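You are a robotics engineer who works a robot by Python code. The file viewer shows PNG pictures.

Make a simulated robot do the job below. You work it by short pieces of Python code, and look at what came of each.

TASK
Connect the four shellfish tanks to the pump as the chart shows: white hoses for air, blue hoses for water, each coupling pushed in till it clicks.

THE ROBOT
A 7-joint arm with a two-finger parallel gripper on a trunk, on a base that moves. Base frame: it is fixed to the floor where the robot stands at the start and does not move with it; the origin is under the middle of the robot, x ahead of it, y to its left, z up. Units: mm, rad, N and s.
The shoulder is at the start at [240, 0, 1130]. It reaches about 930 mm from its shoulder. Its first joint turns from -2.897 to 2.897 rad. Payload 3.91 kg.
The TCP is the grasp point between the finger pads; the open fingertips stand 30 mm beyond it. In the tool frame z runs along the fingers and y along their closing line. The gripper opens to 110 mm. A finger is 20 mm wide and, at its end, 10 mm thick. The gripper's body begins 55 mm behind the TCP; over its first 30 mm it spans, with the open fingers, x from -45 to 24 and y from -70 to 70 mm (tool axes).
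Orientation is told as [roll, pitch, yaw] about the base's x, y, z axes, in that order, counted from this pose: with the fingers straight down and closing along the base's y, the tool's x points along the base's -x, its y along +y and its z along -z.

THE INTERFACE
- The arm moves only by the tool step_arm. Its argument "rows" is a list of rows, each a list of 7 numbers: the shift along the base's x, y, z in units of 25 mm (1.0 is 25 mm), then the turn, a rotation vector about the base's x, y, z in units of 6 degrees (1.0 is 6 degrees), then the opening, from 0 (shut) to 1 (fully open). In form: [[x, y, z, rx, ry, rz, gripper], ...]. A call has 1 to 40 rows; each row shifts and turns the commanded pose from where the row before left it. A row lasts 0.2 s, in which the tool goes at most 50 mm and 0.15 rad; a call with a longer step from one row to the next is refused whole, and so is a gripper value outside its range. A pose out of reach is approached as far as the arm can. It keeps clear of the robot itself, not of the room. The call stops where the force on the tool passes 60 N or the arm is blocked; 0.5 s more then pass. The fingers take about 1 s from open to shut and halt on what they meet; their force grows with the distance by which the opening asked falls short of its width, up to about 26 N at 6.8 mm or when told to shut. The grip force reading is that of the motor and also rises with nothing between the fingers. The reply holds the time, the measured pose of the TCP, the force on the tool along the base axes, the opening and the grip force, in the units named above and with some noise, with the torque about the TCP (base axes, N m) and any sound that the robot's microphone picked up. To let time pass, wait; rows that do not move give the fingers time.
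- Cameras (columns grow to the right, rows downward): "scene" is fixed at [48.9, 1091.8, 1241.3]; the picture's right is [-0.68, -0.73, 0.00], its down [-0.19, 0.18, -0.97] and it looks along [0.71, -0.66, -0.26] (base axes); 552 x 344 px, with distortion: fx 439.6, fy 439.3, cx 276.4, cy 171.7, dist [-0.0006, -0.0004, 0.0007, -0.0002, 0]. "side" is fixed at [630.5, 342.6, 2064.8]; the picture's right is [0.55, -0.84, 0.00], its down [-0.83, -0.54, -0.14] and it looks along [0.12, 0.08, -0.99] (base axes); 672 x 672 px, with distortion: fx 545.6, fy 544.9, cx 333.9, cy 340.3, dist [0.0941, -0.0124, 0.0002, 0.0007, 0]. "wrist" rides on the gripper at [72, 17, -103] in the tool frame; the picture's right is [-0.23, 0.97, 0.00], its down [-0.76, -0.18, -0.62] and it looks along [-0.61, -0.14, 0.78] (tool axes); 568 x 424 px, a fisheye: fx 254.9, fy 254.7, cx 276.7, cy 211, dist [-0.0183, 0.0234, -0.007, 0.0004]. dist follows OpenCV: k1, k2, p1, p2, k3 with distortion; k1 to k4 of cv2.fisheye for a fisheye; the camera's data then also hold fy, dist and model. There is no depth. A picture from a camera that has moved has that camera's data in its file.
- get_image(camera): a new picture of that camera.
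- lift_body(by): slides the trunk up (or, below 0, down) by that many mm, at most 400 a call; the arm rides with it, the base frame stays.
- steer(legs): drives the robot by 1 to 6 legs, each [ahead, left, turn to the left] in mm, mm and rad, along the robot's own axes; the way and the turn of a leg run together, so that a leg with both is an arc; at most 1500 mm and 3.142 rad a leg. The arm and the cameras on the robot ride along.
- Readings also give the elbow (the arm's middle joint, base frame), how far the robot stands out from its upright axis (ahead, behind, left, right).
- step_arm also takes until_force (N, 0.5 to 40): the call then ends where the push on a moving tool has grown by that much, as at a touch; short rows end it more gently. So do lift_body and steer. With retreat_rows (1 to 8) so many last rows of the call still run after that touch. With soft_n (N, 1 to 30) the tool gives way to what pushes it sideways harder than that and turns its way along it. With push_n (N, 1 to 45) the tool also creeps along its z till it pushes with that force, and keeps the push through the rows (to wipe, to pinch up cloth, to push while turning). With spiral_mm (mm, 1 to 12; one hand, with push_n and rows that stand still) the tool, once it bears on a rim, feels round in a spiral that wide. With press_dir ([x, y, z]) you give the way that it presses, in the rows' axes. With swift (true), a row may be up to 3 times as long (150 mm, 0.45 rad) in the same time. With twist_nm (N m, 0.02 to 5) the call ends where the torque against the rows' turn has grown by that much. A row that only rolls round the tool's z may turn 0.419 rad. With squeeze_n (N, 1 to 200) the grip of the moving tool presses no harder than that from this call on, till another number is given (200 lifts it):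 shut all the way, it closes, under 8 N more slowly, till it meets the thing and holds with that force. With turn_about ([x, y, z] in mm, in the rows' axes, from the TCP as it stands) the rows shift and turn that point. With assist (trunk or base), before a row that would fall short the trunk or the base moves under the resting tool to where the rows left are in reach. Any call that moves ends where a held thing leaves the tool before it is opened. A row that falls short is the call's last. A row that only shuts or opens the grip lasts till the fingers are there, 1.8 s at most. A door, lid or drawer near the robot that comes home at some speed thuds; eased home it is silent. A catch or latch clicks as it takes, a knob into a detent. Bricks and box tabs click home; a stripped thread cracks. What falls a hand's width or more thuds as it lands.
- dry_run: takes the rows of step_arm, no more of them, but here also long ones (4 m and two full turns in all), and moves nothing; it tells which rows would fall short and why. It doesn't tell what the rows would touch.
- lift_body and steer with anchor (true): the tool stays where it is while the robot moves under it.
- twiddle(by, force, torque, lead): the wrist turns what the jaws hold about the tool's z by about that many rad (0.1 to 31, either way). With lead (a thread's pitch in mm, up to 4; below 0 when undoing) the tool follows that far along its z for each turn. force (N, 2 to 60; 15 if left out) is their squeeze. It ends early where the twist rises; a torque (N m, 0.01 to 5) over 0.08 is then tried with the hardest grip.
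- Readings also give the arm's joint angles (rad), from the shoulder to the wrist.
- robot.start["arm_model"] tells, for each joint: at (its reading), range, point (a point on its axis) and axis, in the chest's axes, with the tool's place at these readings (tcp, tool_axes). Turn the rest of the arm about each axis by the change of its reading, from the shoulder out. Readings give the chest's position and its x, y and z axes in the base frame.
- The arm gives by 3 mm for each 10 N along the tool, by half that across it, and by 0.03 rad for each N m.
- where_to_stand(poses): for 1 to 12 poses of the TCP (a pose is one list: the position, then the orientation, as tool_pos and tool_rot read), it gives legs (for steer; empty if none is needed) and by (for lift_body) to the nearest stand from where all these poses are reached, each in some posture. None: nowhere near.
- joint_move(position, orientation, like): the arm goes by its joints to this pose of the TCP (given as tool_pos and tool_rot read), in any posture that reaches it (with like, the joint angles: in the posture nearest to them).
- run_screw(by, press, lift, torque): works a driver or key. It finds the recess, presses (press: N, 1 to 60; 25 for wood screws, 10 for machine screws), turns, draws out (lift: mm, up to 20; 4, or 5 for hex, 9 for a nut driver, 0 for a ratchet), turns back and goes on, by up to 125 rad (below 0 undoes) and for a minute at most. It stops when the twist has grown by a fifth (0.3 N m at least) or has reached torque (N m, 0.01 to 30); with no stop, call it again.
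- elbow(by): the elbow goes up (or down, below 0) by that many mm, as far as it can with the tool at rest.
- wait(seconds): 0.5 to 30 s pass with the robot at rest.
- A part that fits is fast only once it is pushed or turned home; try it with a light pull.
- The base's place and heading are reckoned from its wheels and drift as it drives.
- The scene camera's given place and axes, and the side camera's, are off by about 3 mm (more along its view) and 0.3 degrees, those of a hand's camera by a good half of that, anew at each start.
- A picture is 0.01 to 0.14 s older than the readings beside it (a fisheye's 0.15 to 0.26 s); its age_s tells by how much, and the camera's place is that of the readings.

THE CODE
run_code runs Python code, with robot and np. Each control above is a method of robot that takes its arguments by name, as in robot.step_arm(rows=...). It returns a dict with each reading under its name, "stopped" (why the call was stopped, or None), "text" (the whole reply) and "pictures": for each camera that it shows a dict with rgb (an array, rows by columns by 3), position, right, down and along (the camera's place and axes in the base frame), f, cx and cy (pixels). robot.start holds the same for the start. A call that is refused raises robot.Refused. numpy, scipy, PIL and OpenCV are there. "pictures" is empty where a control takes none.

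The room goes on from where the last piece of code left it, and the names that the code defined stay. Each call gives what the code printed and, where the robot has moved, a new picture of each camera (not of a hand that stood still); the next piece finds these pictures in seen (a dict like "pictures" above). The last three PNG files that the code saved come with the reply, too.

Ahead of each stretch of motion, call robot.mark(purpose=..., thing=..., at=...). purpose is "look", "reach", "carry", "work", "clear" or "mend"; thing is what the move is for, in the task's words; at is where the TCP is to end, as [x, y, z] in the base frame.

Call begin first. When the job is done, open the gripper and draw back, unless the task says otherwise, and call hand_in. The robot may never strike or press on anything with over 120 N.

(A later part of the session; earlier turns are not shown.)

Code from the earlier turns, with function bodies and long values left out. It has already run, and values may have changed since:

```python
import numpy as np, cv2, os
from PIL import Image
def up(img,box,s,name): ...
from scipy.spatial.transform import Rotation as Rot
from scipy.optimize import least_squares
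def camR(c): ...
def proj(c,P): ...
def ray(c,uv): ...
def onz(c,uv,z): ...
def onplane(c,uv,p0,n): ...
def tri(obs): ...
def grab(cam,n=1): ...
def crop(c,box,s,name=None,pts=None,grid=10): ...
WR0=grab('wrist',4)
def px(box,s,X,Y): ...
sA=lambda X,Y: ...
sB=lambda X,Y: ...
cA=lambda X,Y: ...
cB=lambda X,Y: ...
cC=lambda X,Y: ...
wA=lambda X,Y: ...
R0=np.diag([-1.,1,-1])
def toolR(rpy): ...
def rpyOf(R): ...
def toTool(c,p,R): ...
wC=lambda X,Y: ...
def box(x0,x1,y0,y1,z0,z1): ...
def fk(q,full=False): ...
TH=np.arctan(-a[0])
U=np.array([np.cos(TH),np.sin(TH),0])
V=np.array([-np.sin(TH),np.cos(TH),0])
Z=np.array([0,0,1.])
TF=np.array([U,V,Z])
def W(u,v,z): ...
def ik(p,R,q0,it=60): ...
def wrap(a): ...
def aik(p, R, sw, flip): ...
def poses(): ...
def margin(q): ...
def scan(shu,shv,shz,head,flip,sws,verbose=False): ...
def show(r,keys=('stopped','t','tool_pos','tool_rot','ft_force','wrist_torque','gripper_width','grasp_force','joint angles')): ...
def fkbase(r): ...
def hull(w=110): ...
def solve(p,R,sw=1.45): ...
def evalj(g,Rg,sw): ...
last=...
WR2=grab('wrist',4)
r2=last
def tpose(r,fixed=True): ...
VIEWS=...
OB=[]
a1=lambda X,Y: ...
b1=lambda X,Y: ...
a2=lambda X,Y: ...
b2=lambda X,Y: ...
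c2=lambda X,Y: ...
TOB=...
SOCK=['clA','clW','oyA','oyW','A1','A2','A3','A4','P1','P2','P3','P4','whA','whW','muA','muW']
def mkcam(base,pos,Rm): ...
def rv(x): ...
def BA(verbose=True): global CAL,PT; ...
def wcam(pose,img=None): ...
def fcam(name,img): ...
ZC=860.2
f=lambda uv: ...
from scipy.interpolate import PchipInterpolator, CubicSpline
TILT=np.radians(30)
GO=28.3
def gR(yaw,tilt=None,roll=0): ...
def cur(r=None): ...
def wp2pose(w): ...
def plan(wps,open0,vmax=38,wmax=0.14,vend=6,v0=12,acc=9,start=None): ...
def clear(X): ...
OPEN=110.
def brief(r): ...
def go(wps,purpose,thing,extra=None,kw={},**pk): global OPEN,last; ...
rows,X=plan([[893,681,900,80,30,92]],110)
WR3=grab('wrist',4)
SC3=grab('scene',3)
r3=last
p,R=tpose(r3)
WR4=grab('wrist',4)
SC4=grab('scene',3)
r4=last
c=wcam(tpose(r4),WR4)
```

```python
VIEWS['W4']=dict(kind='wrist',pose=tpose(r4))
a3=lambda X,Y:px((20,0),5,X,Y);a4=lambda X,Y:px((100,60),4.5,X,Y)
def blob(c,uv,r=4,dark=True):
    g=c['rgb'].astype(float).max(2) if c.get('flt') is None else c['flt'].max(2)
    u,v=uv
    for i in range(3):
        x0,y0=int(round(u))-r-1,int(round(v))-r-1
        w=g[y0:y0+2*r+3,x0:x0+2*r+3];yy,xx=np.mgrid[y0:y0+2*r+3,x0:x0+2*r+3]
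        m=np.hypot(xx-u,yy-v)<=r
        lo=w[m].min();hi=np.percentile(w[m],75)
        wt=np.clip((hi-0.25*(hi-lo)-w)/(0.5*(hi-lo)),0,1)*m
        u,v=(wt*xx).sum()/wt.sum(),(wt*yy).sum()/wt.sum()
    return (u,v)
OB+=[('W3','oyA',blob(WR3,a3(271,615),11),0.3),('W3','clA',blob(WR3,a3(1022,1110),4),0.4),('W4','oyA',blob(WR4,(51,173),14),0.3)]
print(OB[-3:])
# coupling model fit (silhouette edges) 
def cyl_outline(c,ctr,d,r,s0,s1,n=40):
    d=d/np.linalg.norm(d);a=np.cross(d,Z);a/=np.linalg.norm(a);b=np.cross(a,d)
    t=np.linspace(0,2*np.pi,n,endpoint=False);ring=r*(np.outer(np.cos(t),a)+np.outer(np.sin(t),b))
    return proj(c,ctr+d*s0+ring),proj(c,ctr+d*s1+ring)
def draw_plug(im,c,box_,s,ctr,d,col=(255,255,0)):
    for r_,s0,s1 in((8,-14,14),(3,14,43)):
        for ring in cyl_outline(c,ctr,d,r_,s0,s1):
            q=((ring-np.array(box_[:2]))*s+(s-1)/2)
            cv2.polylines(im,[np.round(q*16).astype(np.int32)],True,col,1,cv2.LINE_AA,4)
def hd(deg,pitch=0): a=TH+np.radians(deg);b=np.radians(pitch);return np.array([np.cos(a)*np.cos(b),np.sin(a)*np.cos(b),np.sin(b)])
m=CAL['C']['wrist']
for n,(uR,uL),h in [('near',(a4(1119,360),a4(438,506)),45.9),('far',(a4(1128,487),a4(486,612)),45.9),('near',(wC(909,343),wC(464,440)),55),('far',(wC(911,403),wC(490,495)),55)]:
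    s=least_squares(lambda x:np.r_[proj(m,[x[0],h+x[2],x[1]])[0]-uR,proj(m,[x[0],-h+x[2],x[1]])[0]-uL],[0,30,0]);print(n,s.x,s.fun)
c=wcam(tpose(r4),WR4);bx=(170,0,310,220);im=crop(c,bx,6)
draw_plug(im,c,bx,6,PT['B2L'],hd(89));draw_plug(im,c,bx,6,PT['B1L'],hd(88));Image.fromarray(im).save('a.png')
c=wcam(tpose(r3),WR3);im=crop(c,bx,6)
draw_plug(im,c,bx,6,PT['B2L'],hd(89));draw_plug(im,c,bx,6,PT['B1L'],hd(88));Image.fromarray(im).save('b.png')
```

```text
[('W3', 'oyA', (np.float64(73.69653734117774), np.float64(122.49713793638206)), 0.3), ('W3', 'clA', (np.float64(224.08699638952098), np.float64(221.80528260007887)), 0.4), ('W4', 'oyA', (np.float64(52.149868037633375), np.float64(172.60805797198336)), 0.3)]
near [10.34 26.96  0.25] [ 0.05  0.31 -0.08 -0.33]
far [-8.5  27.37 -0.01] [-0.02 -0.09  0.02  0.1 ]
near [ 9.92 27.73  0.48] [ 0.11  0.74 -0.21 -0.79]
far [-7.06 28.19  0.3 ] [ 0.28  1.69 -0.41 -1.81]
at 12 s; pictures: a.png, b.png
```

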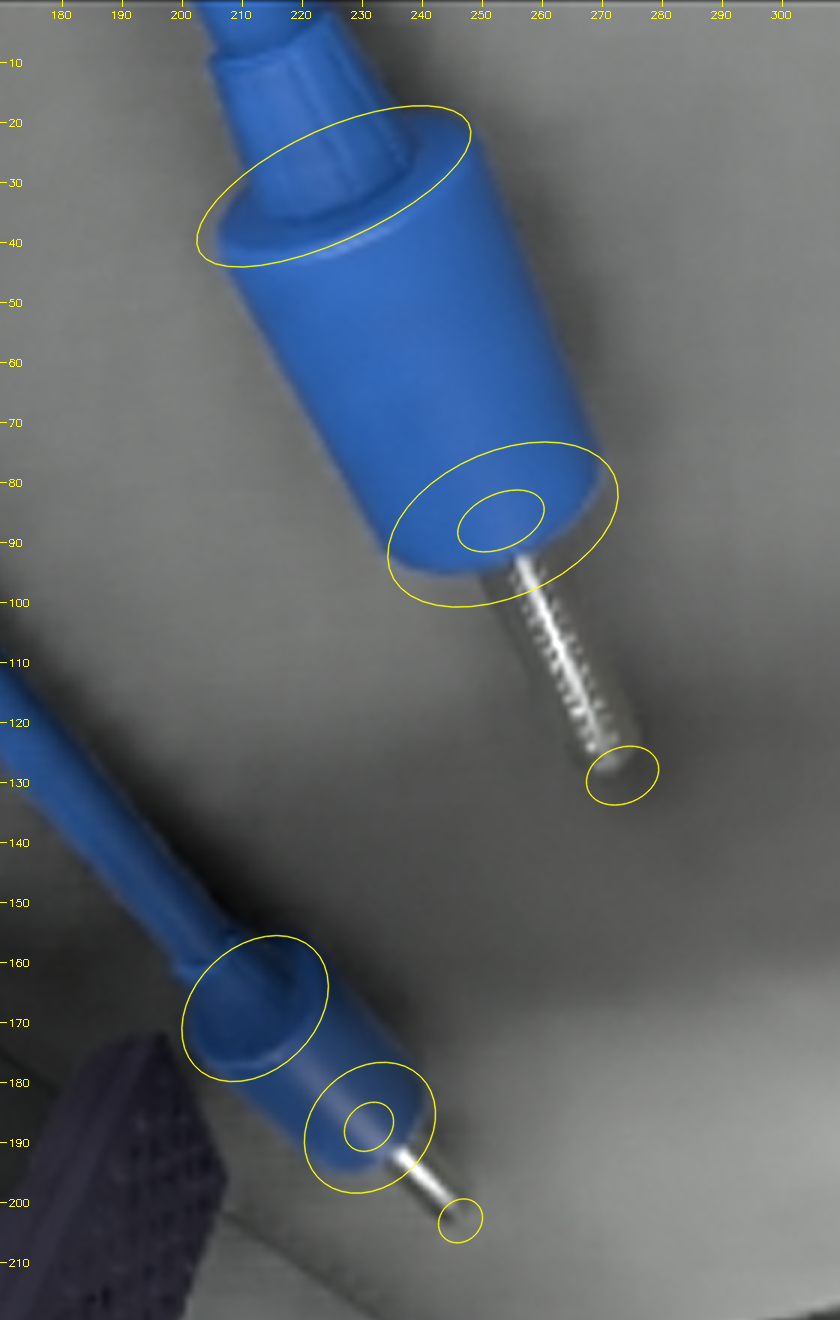

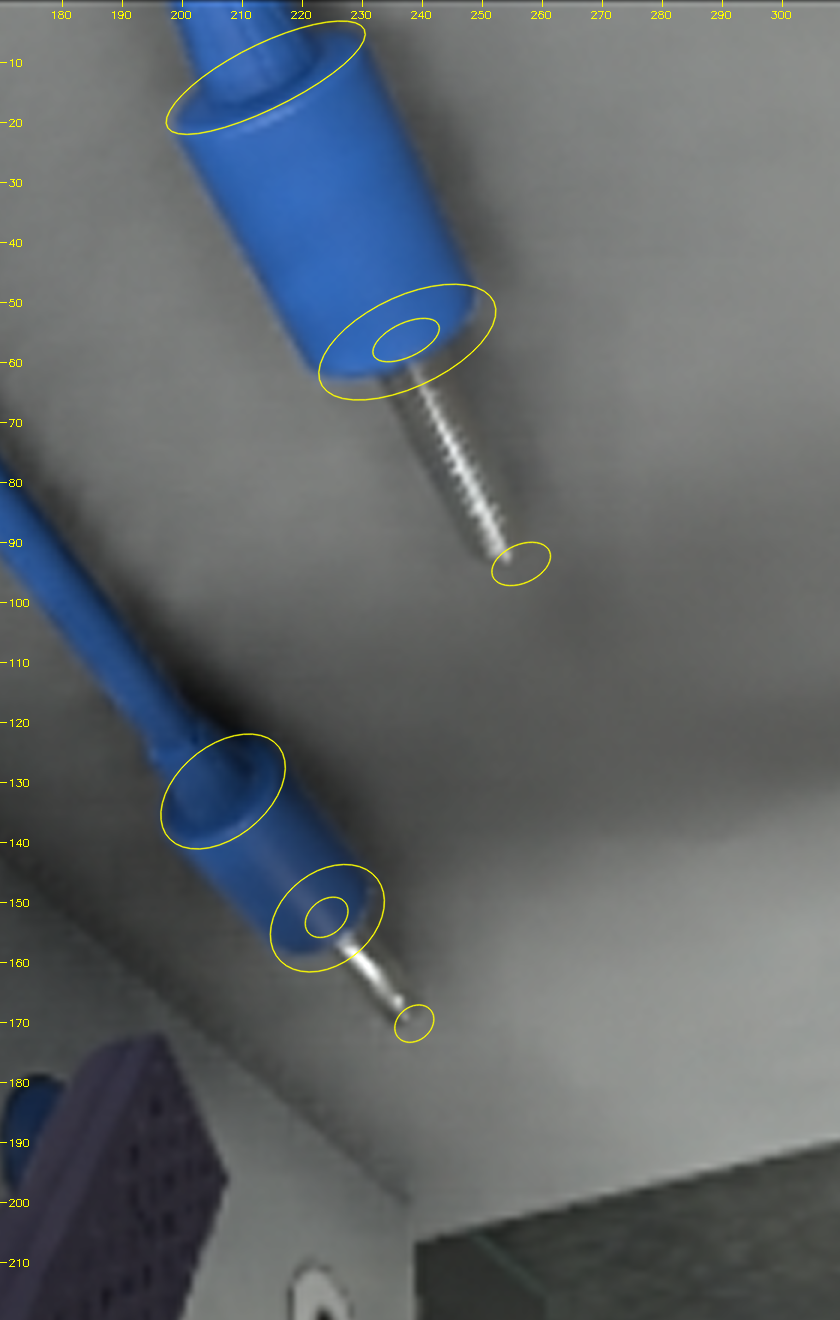

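```python
from scipy.spatial import ConvexHull
from scipy.ndimage import map_coordinates, gaussian_filter
def feat(c,kind):
    im=c['flt'] if c.get('flt') is not None else c['rgb'].astype(float)
    if kind=='B': return im[...,2]-im[...,0]
    return im.mean(2)
def hullpts(c,ctr,d,r,L):
    a,b=cyl_outline(c,ctr,d,r,-L/2,L/2,48);p=np.vstack([a,b]);h=ConvexHull(p);return p[h.vertices],h.equations
def edges(c,ctr,d,r,L,kind,rng=4,n=70,mask=None):
    hp,eq=hullpts(c,ctr,d,r,L);hp=np.vstack([hp,hp[:1]]);s=np.r_[0,np.cumsum(np.linalg.norm(np.diff(hp,axis=0),axis=1))]
    F=gaussian_filter(feat(c,kind),0.6);out=[]
    ax=proj(c,[ctr+d*t for t in np.linspace(-45,45,60)])
    wpx=np.linalg.norm(proj(c,ctr+np.cross(d,Z)*r)[0]-proj(c,ctr)[0])
    for t in np.linspace(0,s[-1],n,endpoint=False):
        p=np.array([np.interp(t,s,hp[:,0]),np.interp(t,s,hp[:,1])])
        k=np.argmax(eq[:,:2]@p+eq[:,2]);nv=eq[k,:2]
        dd=np.linalg.norm(ax-p,axis=1);i=dd.argmin()
        if dd[i]<(0.8 if i<30 else 0.5)*wpx: continue
        if mask is not None and not mask(p): continue
        o=np.arange(-rng,rng+.01,.25);q=p+np.outer(o,nv)
        if q.min()<1 or q[:,0].max()>F.shape[1]-2 or q[:,1].max()>F.shape[0]-2: continue
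        f=map_coordinates(F,[q[:,1],q[:,0]],order=1);g=-np.gradient(f)
        j=g.argmax()
        if 1<j<len(o)-2 and g[j]>1.2:
            w=np.clip(g[max(0,j-4):j+5]-0.4*g[j],0,None);out.append(p+nv*(o[max(0,j-4):j+5]@w/w.sum()))
    return np.array(out)
def hres(c,ctr,d,r,L,E):
    hp,eq=hullpts(c,ctr,d,r,L);return (E@eq[:,:2].T+eq[:,2]).max(1)
TOB=[t for t in TOB if t[0]!='wrist']
for (uR,uL),h,x in [((a4(1119,360),a4(438,506)),45.9,9.4),((a4(1128,487),a4(486,612)),45.9,-9.4)]:
    TOB+=[('wrist',None,[x,h,29],uR,1.5),('wrist',None,[x,-h,29],uL,1.5)]
def fitmulti(name,yaw0,views):
    x=np.r_[TF@PT[name],yaw0,0,7.5,26]
    for it in range(3):
        Es=[edges(c,W(*x[:3]),hd(x[3],x[4]),x[5],x[6],'B',rng=4 if it==0 else 2.5) for c in views]
        s=least_squares(lambda y:np.r_[np.concatenate([hres(c,W(*y[:3]),hd(y[3],y[4]),y[5],y[6],E) for c,E in zip(views,Es)]),y[4]*1.0],x,loss='soft_l1',f_scale=0.4,diff_step=1e-5);x=s.x
    print(name,x,'rms',np.sqrt(np.mean(s.fun**2)),[len(E) for E in Es]);return x
vs=[wcam(tpose(r_),im_) for r_,im_ in((r2,WR2),(r3,WR3),(r4,WR4))]
x2=fitmulti('B2L',89,vs);x1=fitmulti('B1L',88,vs)
for nm,x,vv in(('B2L',x2,None),('B1L',x1,None)):
    for vn,c in zip(('W2','W3','W4'),vs):
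        y=x.copy()
        E=edges(c,W(*y[:3]),hd(y[3],y[4]),y[5],y[6],'B',rng=2.5)
        s=least_squares(lambda t:np.r_[hres(c,W(*t[:3]),hd(x[3]),x[5],x[6],E)],y[:3],loss='soft_l1',f_scale=.4,diff_step=1e-6)
        uv=proj(c,W(*s.x))[0];print(nm,vn,s.x,uv)
        OB=[o for o in OB if not(o[0]==vn and o[1]==nm)]+[(vn,nm,tuple(uv),0.3)]
c,P=BA()
for k in ['B1L','B2L','clW','oyA']: print(k,TF@P[k])
```

```text
B2L [886.93 611.25 860.99  87.6   -0.35   7.46  24.89] rms 0.6095373501074077 [54, 54, 52]
B1L [933.06 688.47 856.72  88.63   0.23   7.67  25.51] rms 0.4542812865147989 [54, 54, 53]
B2L W2 [889.78 614.56 855.9 ] [181.66  39.91]
B2L W3 [887.18 611.13 861.55] [224.6   33.99]
B2L W4 [886.7  610.9  861.15] [239.48  57.52]
B1L W2 [942.45 696.73 844.57] [197.66  87.08]
B1L W3 [933.24 688.28 856.69] [214.2  141.13]
B1L W4 [932.09 687.5  857.59] [221.08 175.82]
cost 37.13409892198974 331
{'sc': array([ 0.01,  5.53, -2.51,  0.21,  2.09, -0.56]), 'sd': array([ 0.29,  1.59, -2.68, -2.  , -0.2 , -0.65]), 'mt': array([ 0.21,  0.42, -1.86, -0.78, -5.18, -1.12]), 'dr': array([-0.33, -6.86,  2.23]), 'ln': array([ 2.16,  2.03, -4.54, -3.28]), 'v': {'W0': array([-0.01, -0.17,  0.13,  0.23, -0.49,  0.5 ]), 'W1': array([ 0.06,  0.17, -0.46, -0.05, -0.69,  0.24]), 'W2': array([-0.09, -0.42,  0.01, -0.85,  0.31, -0.39]), 'W3': array([-0.26,  0.08,  0.1 , -0.09,  0.01, -0.03]), 'W4': array([ 0.3 ,  0.14,  0.27,  0.32,  0.1 , -0.11])}}
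  res scene W2R [-0.91  0.36]
  res wrist tool [-1.42  0.57]
  res wrist tool [ 1.2  -0.66]
  res wrist tool [-0.86 -0.14]
  res wrist tool [ 1.27 -0.39]
sd line [1.65 1.15 0.71 0.73] sd mount [0.54 0.56 0.69 1.25 1.51 1.42]
B1L [931.25 685.15 859.62]
B2L [887.26 611.77 859.7 ]
clW [964.51 691.3  890.44]
oyA [964.74 597.01 890.49]
at 12 s; pictures: none, as the robot has not moved
```

```python
s0=cur()
rows=[[0,0,-0.9/25,0,0,0,92/110]]*5
robot.mark(purpose='reach',thing='blue hose coupling for the clams tank',at=[float(a) for a in wp2pose(s0-np.array([0,0,4.5,0,0,0]))[0]])
last=robot.step_arm(rows=rows,until_force=2);brief(last)
```

```text
stopped None | at [898.48 690.47 859.22  84.75  30.12  -0.03] | F [-0.4, -0.1, 0.1] M [0.01, 0.02, 0.0] | w 91.7 gf 0.0 | q [0.012, 1.468, -1.616, 1.206, 1.712, -1.009, -0.452] ch [203.6, 307.8, 1128.5]
   >> joints allow a turn about the tool's z of: [3.491, -2.443]
at 14 s; pictures: scene, wrist, side
```

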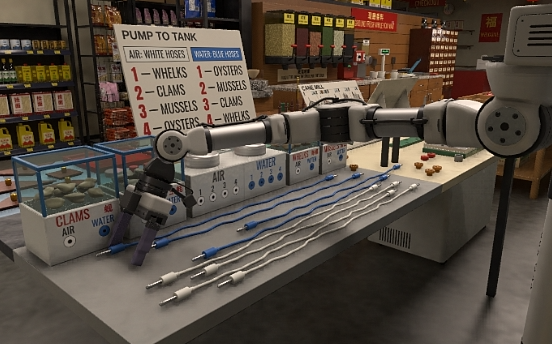

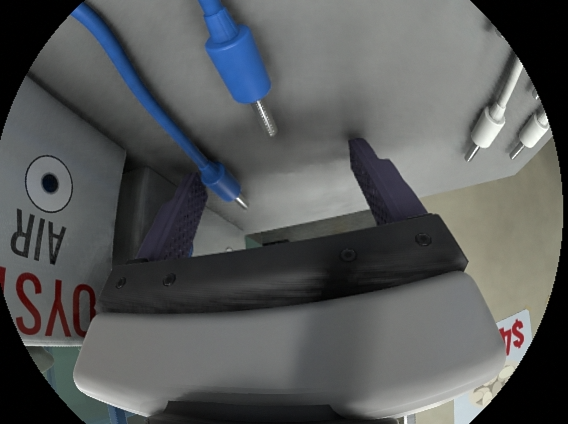

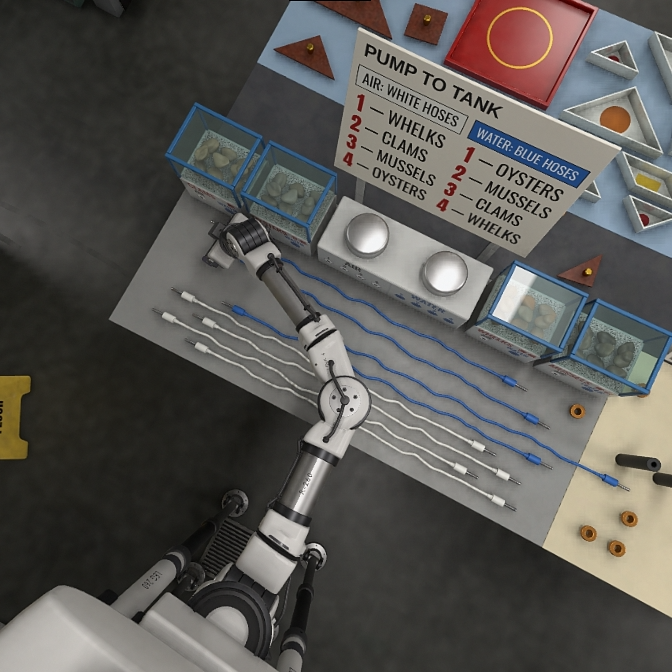

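```python
def tpose(r): return fkbase(r)
A1_=np.array([[1.0, -0.0003, 0.0004], [0.0003, 1.0, 0.0004], [-0.0004, -0.0004, 1.0]]).T
p_,R_=fk(np.array([1.491,1.719,-0.923,2.224,-1.025,1.965,-2.246]))
VIEWS['W1']['pose']=(A1_@p_+np.array([204.4,307.5,1130.5]),A1_@R_)
for n,r_ in(('W2',r2),('W3',r3),('W4',r4)): VIEWS[n]['pose']=tpose(r_)
print(cur(),last['tool_pos'],tpose(last)[0])
dv=-V*3.5/25/3
rows=[[*map(float,dv),0,0,0,80/110]]+[[*map(float,dv),0,0,0,66/110]]+[[*map(float,dv),0,0,0,52/110]]+[[0,0,0,0,0,0,w/110] for w in(38,24,0)]+[[0,0,0,0,0,0,0]]
robot.mark(purpose='reach',thing='blue hose coupling for the clams tank',at=[float(a) for a in tpose(last)[0]-V*3.5])
last=robot.step_arm(rows=rows);OPEN=0;brief(last)
WR5=grab('wrist',4);SC5=grab('scene',3);r5=last
crop(wcam(tpose(r5),WR5),(200,90,360,250),7,'a.png')
crop(fcam('scene',SC5),(80,200,200,290),9,'b.png')
```

```text
[898.06 690.46 857.23  84.73  30.12  -0.04] [824.9, 762.2, 881.1] [824.29 762.96 881.71]
stopped None | at [898.84 687.06 857.01  85.3   29.99  -0.31] | F [0.7, -0.4, -0.3] M [-0.04, 0.0, 0.03] | w 14.5 gf 26.1 | q [0.019, 1.466, -1.613, 1.21, 1.709, -1.014, -0.463] ch [203.6, 307.9, 1128.5]
   >> mean force: [-0.32, -0.06, 0.93]
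   >> joints allow a turn about the tool's z of: [3.491, -2.443]
at 16 s; pictures: scene, wrist, side, a.png, b.png
```

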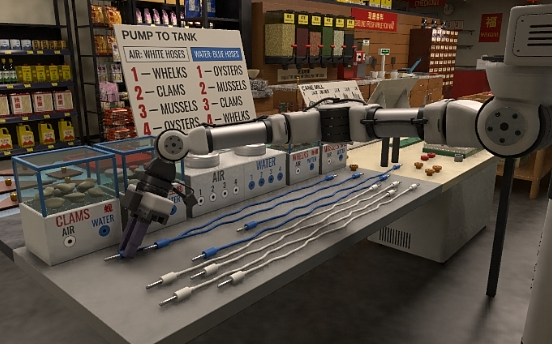

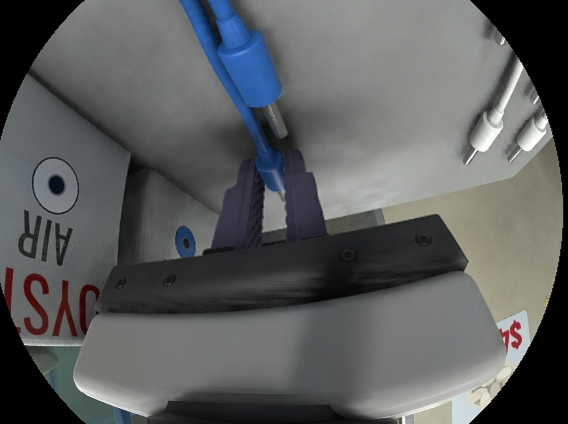

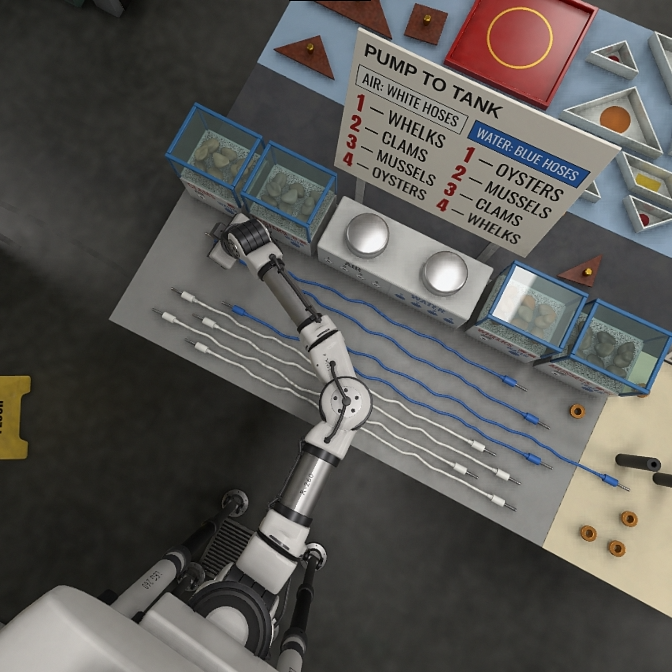

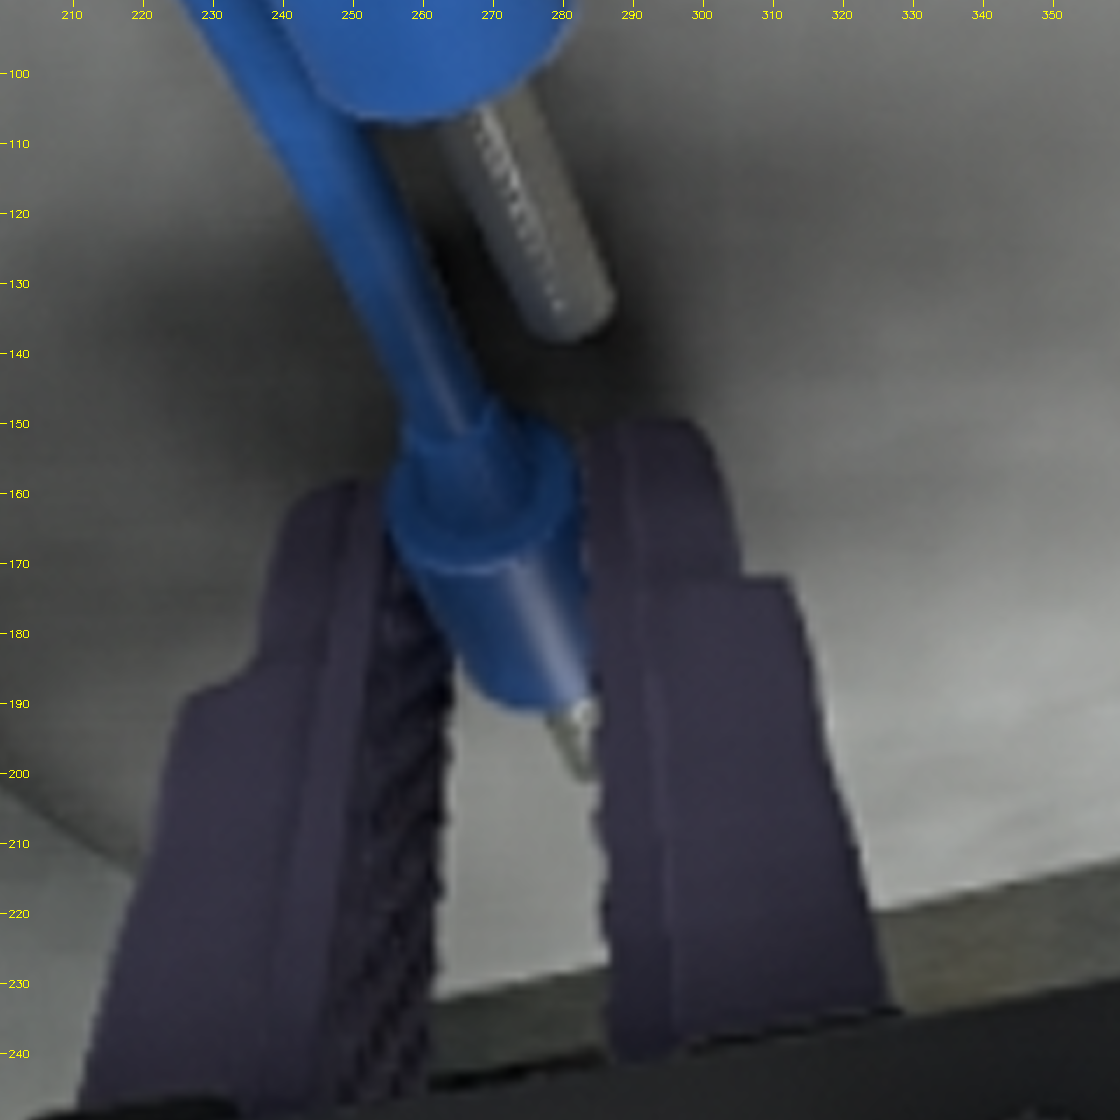

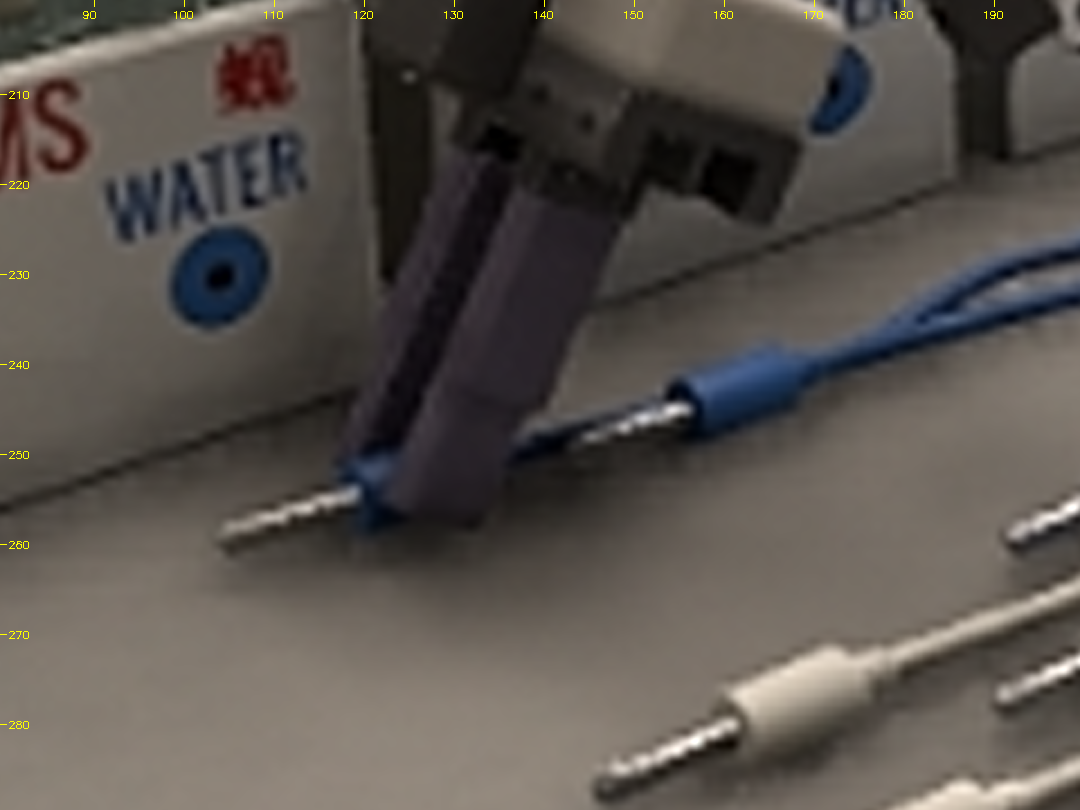

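```python
GH=cur();print(GH)
c=wcam(tpose(r5),WR5);bx=(230,130,320,220);im=crop(c,bx,10)
RB,LB,LP=7.5,25.5,29.5
def draw_plug(im,c,box_,s,ctr,d,col=(255,255,0)):
    for r_,s0,s1 in((RB,-LB/2,LB/2),(3,LB/2,LB/2+LP-1)):
        for ring in cyl_outline(c,ctr,d,r_,s0,s1):
            q=((ring-np.array(box_[:2]))*s+(s-1)/2)
            cv2.polylines(im,[np.round(q*16).astype(np.int32)],True,col,1,cv2.LINE_AA,4)
draw_plug(im,c,bx,10,W(GH[0],GH[1],859.65)-hd(GH[3])*0.5,hd(GH[3]));Image.fromarray(im).save('c.png')
r=go([[896,688,890,78,30,0],[890,690,912,40,30,0],[898,691.3,895,3,30,0],[910,691.3,887.8,0.1,30,0]],'carry','blue hose coupling to the clams water socket',vend=4)
WR6=grab('wrist',4);SC6=grab('scene',4);SD6=grab('side',3);r6=last
c=wcam(tpose(r6),WR6)
crop(c,(130,110,430,260),5,'a.png',pts=proj(c,[PT[k] for k in SOCK[:4]]))
crop(fcam('scene',SC6),(60,190,220,290),8,'b.png')
```

```text
[898.84 687.06 857.01  85.3   29.99  -0.31]
15 rows, clearance (np.float64(10.0), np.float64(-1.8))
stopped None | at [911.86 691.92 886.79  -0.17  30.01   0.23] | F [-0.7, 0.3, 0.1] M [-0.01, -0.02, 0.04] | w 14.5 gf 25.9 | q [-0.218, 1.669, -1.826, 1.272, 1.208, -1.278, 1.497] ch [204.3, 309.7, 1132.4]
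   >> joints allow a turn about the tool's z of: [1.571, -4.538]
at 21 s; pictures: scene, wrist, side, c.png, a.png, b.png
```

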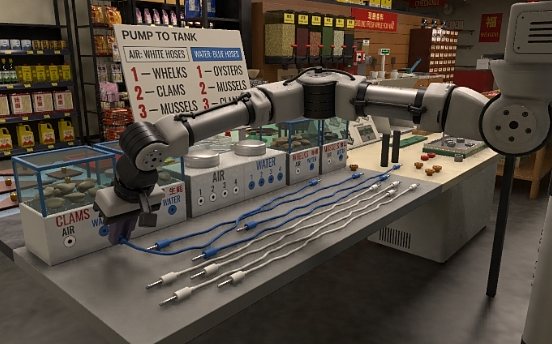

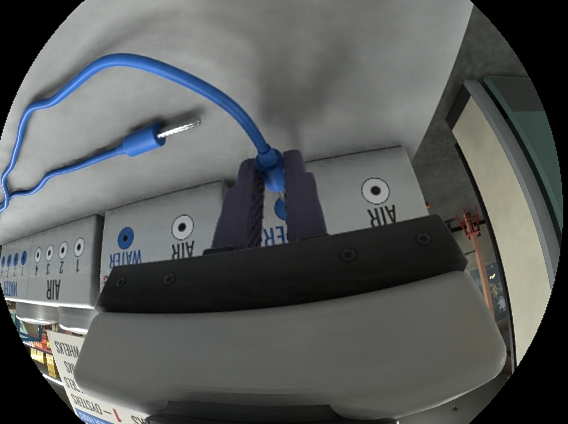

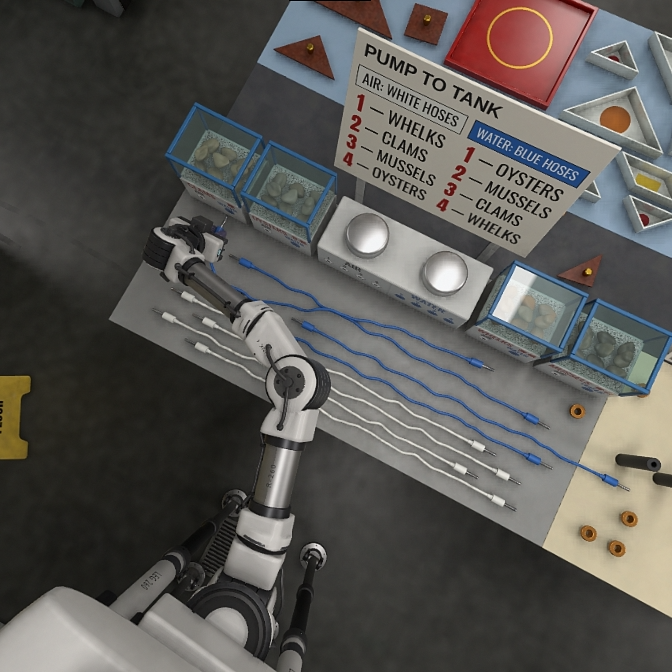

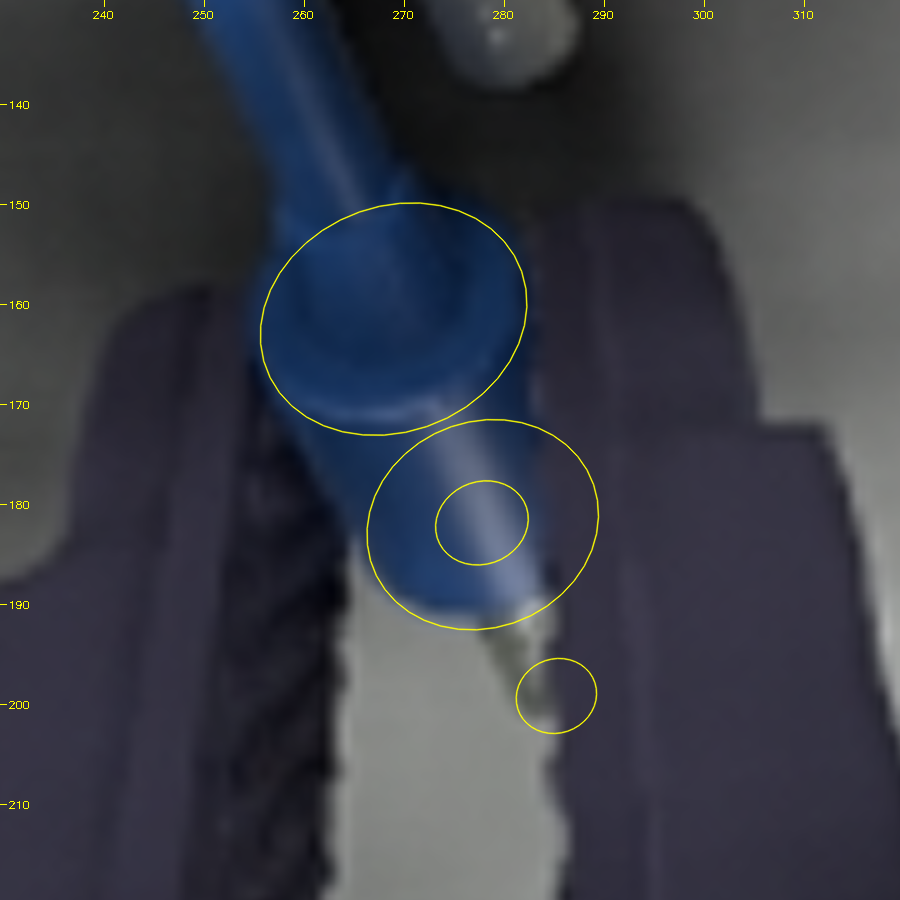

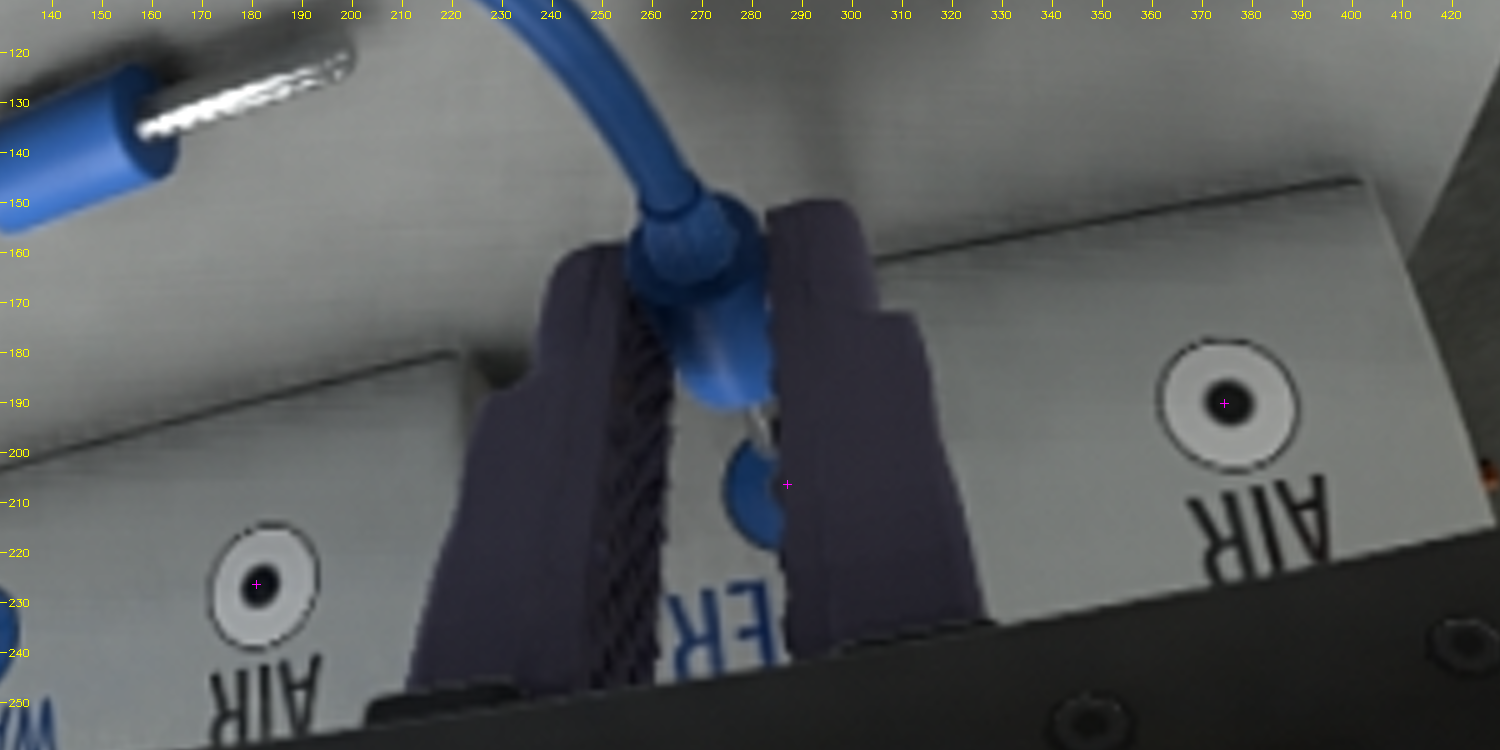

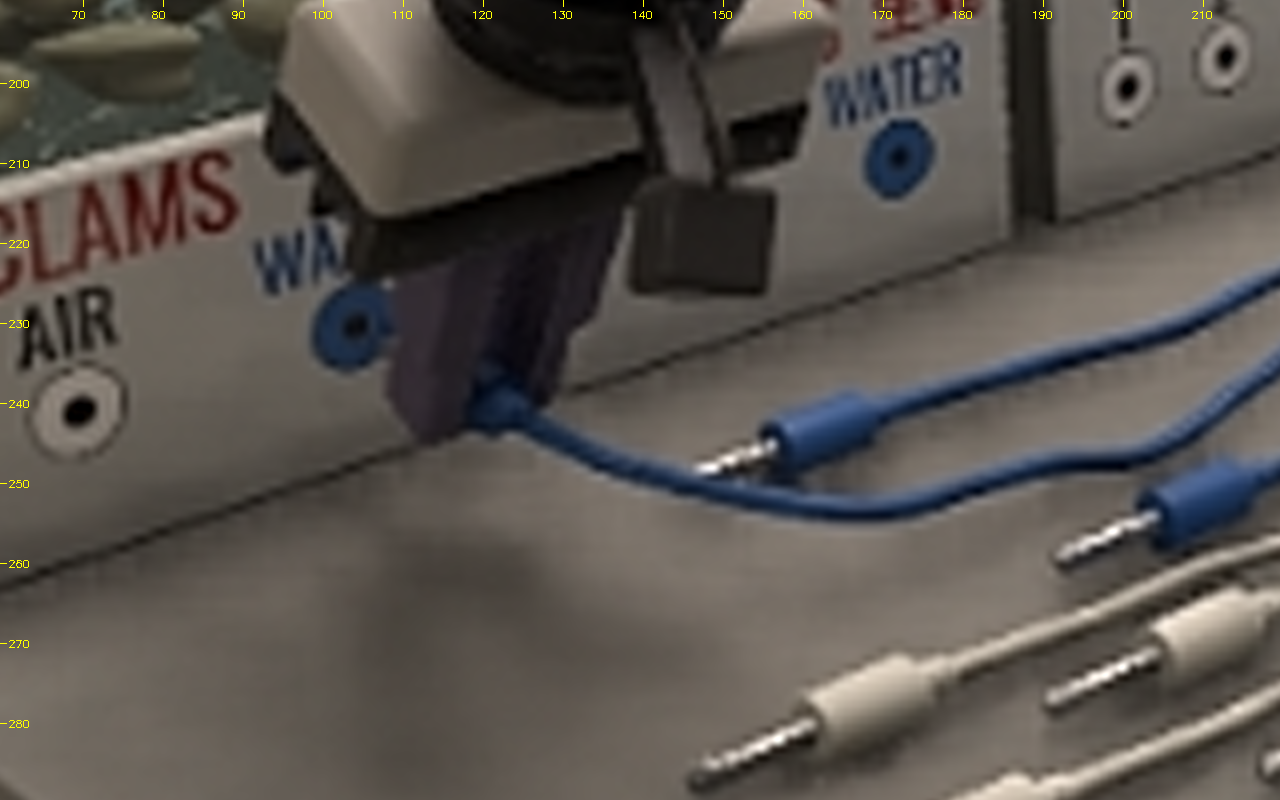

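```python
def sockobs(c,names,rmax=None):
    out=[]
    for k in names:
        uv=proj(c,PT[k])[0]
        if not(8<uv[0]<560 and 8<uv[1]<416): continue
        e=[np.linalg.norm(proj(c,PT[k]+a*3.5)[0]-uv) for a in(V,Z)]
        r_=max(2,int(round(max(e)*1.7)))
        try: b=blob(c,uv,r_)
        except Exception as ex: continue
        out.append((k,b,np.array(b)-uv,r_))
    return out
c=wcam(tpose(r6),WR6)
so=sockobs(c,['clA','oyA','oyW','A1','A2','A3','A4'])
for s_ in so: print(s_)
VIEWS['W6']=dict(kind='wrist',pose=tpose(r6))
OB+=[('W6',k,b,0.3 if r_>3 else 0.5) for k,b,e,r_ in so]
cc,P=BA()
for k in SOCK: print(k,TF@P[k])
print('pose corr',TF@cc['v']['W6'][:3],cc['v']['W6'][3:])
crop(fcam('side',SD6),(190,195,250,255),16,'a.png',pts=proj(CAL['C']['side'],[PT['clW'],W(951,691.9,889.4)]))
c=CAL['C']['W6'].copy();c['rgb']=WR6['rgb'];bx=(240,135,310,225);im=crop(c,bx,12,pts=proj(c,[PT['clW']]))
p,R=tpose(r6);p=p+cc['v']['W6'][:3];g=p+GO*R[:,2]
draw_plug(im,c,bx,12,g+Z*2.65-U*2.5,hd(-0.17));Image.fromarray(im).save('b.png')
```

```text
('clA', (np.float64(375.34609605240473), np.float64(190.09656421695698)), array([ 0.91, -0.01]), 7)
('oyA', (np.float64(181.6516224242087), np.float64(226.71433060729882)), array([0.9 , 0.23]), 6)
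('oyW', (np.float64(124.90382089405124), np.float64(237.69713803403178)), array([0.71, 0.46]), 6)
('A1', (np.float64(78.21335532124817), np.float64(246.55968582376414)), array([0.12, 0.32]), 5)
('A2', (np.float64(62.30187262993597), np.float64(249.6477050769963)), array([0.33, 0.29]), 5)
('A3', (np.float64(48.657085437084646), np.float64(252.37272168515074)), array([-0.12,  0.42]), 4)
('A4', (np.float64(37.34054283290924), np.float64(254.4813401187447)), array([0.05, 0.31]), 4)
cost 39.4238626607989 351
{'sc': array([-0.56,  6.46, -2.34,  0.36,  2.1 , -0.66]), 'sd': array([ 0.24,  1.5 , -2.04, -1.76, -0.25, -0.88]), 'mt': array([-0.01, -0.05, -1.7 , -1.48, -4.5 , -1.23]), 'dr': array([-0.29, -7.03,  1.96]), 'ln': array([ 1.58,  2.19, -4.87, -3.64]), 'v': {'W0': array([ 0.01, -0.17,  0.14,  0.19, -0.56,  0.42]), 'W1': array([-0.  ,  0.19, -0.47, -0.27, -0.58,  0.56]), 'W2': array([-0.06, -0.28, -0.04, -0.78,  0.28, -0.39]), 'W3': array([-0.21,  0.16,  0.3 , -0.01, -0.06, -0.01]), 'W4': array([ 0.33,  0.2 ,  0.44,  0.3 ,  0.05, -0.08]), 'W6': array([-0.04, -0.26, -0.28,  0.51,  0.16, -0.07])}}
  res scene W2R [-0.93  0.36]
  res wrist tool [ 1.54 -0.78]
  res wrist tool [ 1.61 -0.44]
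sd line [1.56 1.   0.63 0.65] sd mount [0.44 0.43 0.57 0.99 1.42 1.24]
clA [964.97 761.71 890.11]
clW [965.07 691.42 890.11]
oyA [965.27 597.11 890.14]
oyW [965.37 526.97 890.13]
A1 [965.5  443.1  890.15]
A2 [965.58 403.95 890.13]
A3 [965.6  364.97 890.19]
A4 [965.69 325.66 890.13]
P1 [965.8  266.82 890.1 ]
P2 [965.85 227.77 890.1 ]
P3 [965.9  188.81 890.14]
P4 [965.96 148.58 890.13]
whA [966.08  65.59 890.12]
whW [966.18  -5.17 890.12]
muA [ 966.35 -100.01  890.13]
muW [ 966.46 -170.49  890.13]
pose corr [-0.07 -0.25 -0.28] [ 0.51  0.16 -0.07]
at 21 s; pictures: a.png, b.png
```

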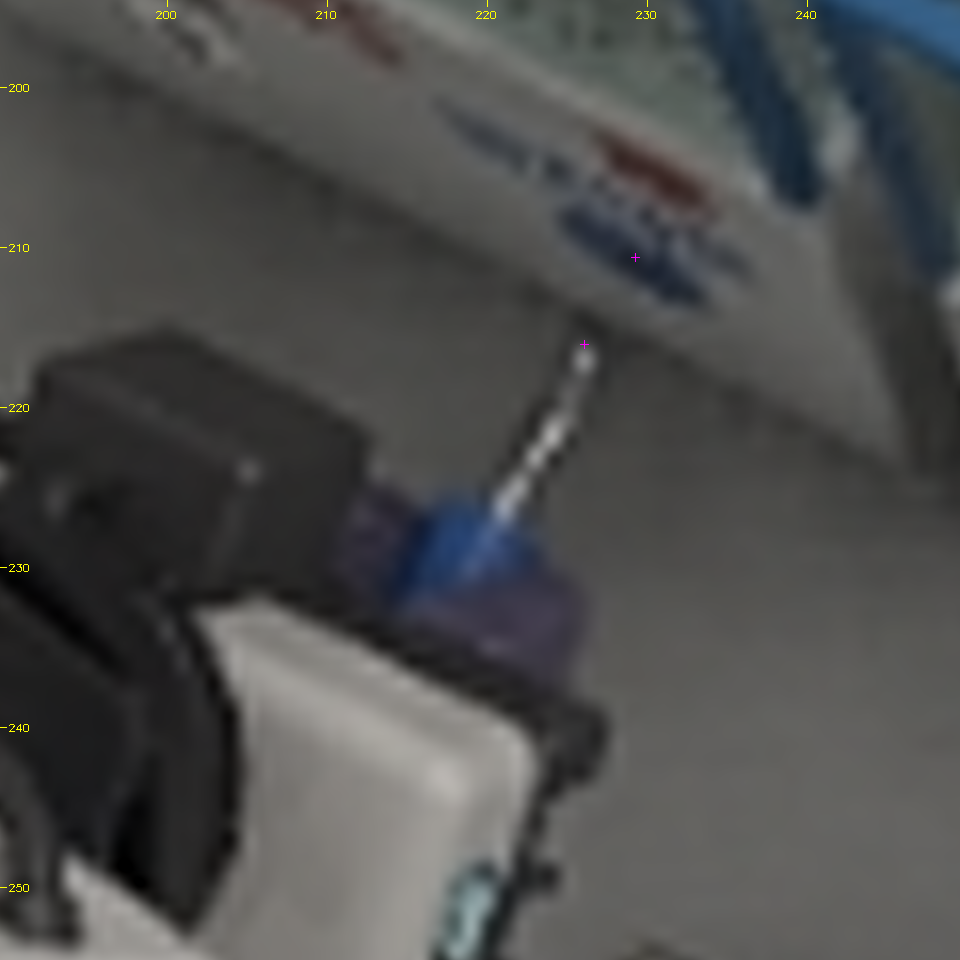

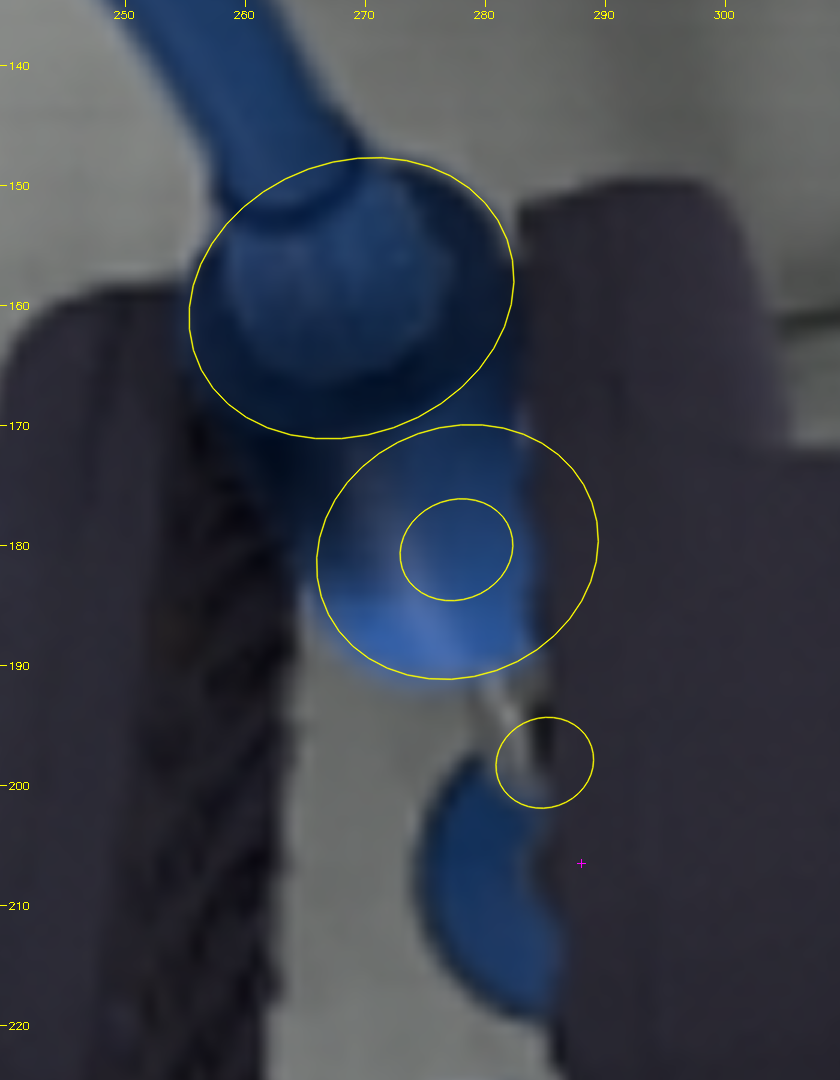

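```python
UP=hd(0.09);VP=np.cross(Z,UP)
def push(dist,first=None,step=4.0,uf=5,purpose='work',thing='',**kw):
    global last
    n=max(1,int(np.ceil(abs(dist)/step)));rows=[]
    for i in range(n):
        d=UP*dist/n+(first if (first is not None and i==0) else 0)
        rows.append([*map(float,d/25),0,0,0,OPEN/110])
    robot.mark(purpose=purpose,thing=thing,at=[float(a) for a in tpose(last)[0]+UP*dist+(0 if first is None else first)])
    last=robot.step_arm(rows=rows,until_force=uf,**kw);brief(last);print('   F table',TF@np.array(last['ft_force']));return last
r=push(22,first=Z*0.9+V*0.2,uf=4,thing='blue hose coupling into the clams water socket')
```

```text
stopped None | at [932.45 693.32 887.75  -0.02  29.95   0.37] | F [-0.3, 0.3, -0.1] M [0.01, 0.02, 0.07] | w 14.5 gf 25.8 | q [-0.237, 1.651, -1.813, 1.183, 1.213, -1.26, 1.426] ch [204.2, 309.8, 1132.4]
   >> joints allow a turn about the tool's z of: [2.269, -4.363]
   F table [-0.27  0.33 -0.1 ]
at 22 s; pictures: scene, wrist, side
```

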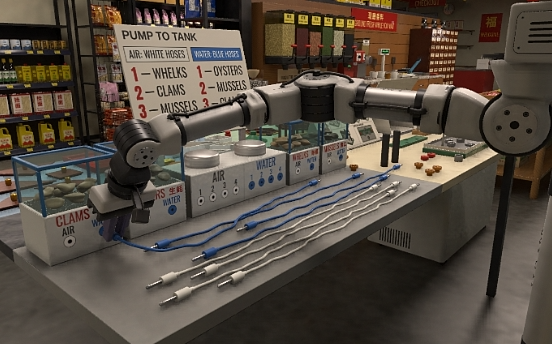

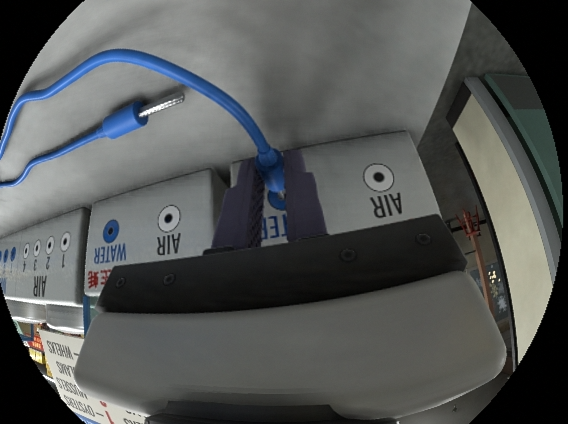

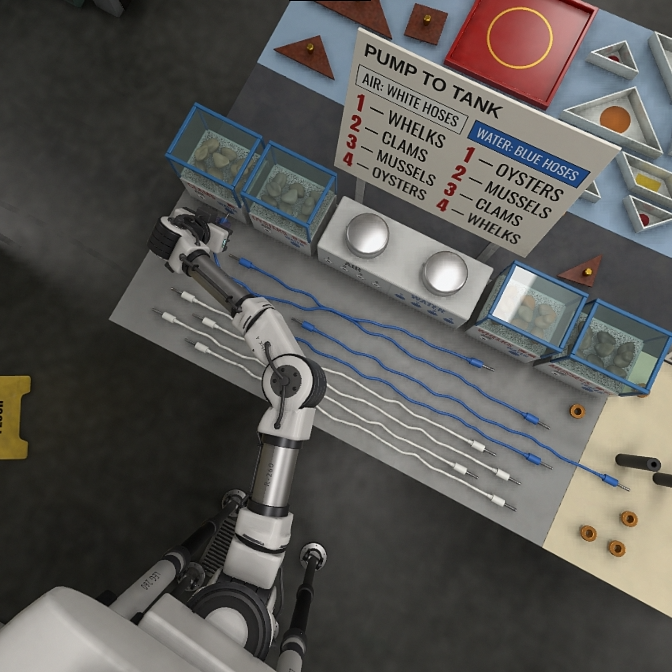

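```python
r=push(27,step=3,uf=14,thing='blue hose coupling into the clams water socket')
WR7=grab('wrist',3);SD7=grab('side',3);SC7=grab('scene',3)
crop(wcam(tpose(last),WR7),(230,130,320,230),9,'a.png')
crop(fcam('side',SD7),(190,185,260,245),14,'b.png')
```

```text
stopped stopped in row 9: the force on the tool changed by as much as was asked; the commanded pose now lies on the row's line, as far along as the tool got | at [953.83 691.85 888.26  -0.19  29.77   0.55] | F [-2.7, -0.2, 1.0] M [0.03, 0.07, 0.02] | w 14.5 gf 25.7 | q [-0.265, 1.646, -1.819, 1.082, 1.243, -1.232, 1.356] ch [204.6, 308.0, 1130.9]
   >> joints allow a turn about the tool's z of: [1.745, -4.363]
   >> heard: snap
   >> stopped in row 9: the force on the tool changed by as much as was asked; the commanded pose now lies on the row's line, as far along as the tool got
   F table [-2.71  0.07  1.  ]
at 25 s; pictures: scene, wrist, side, a.png, b.png
```

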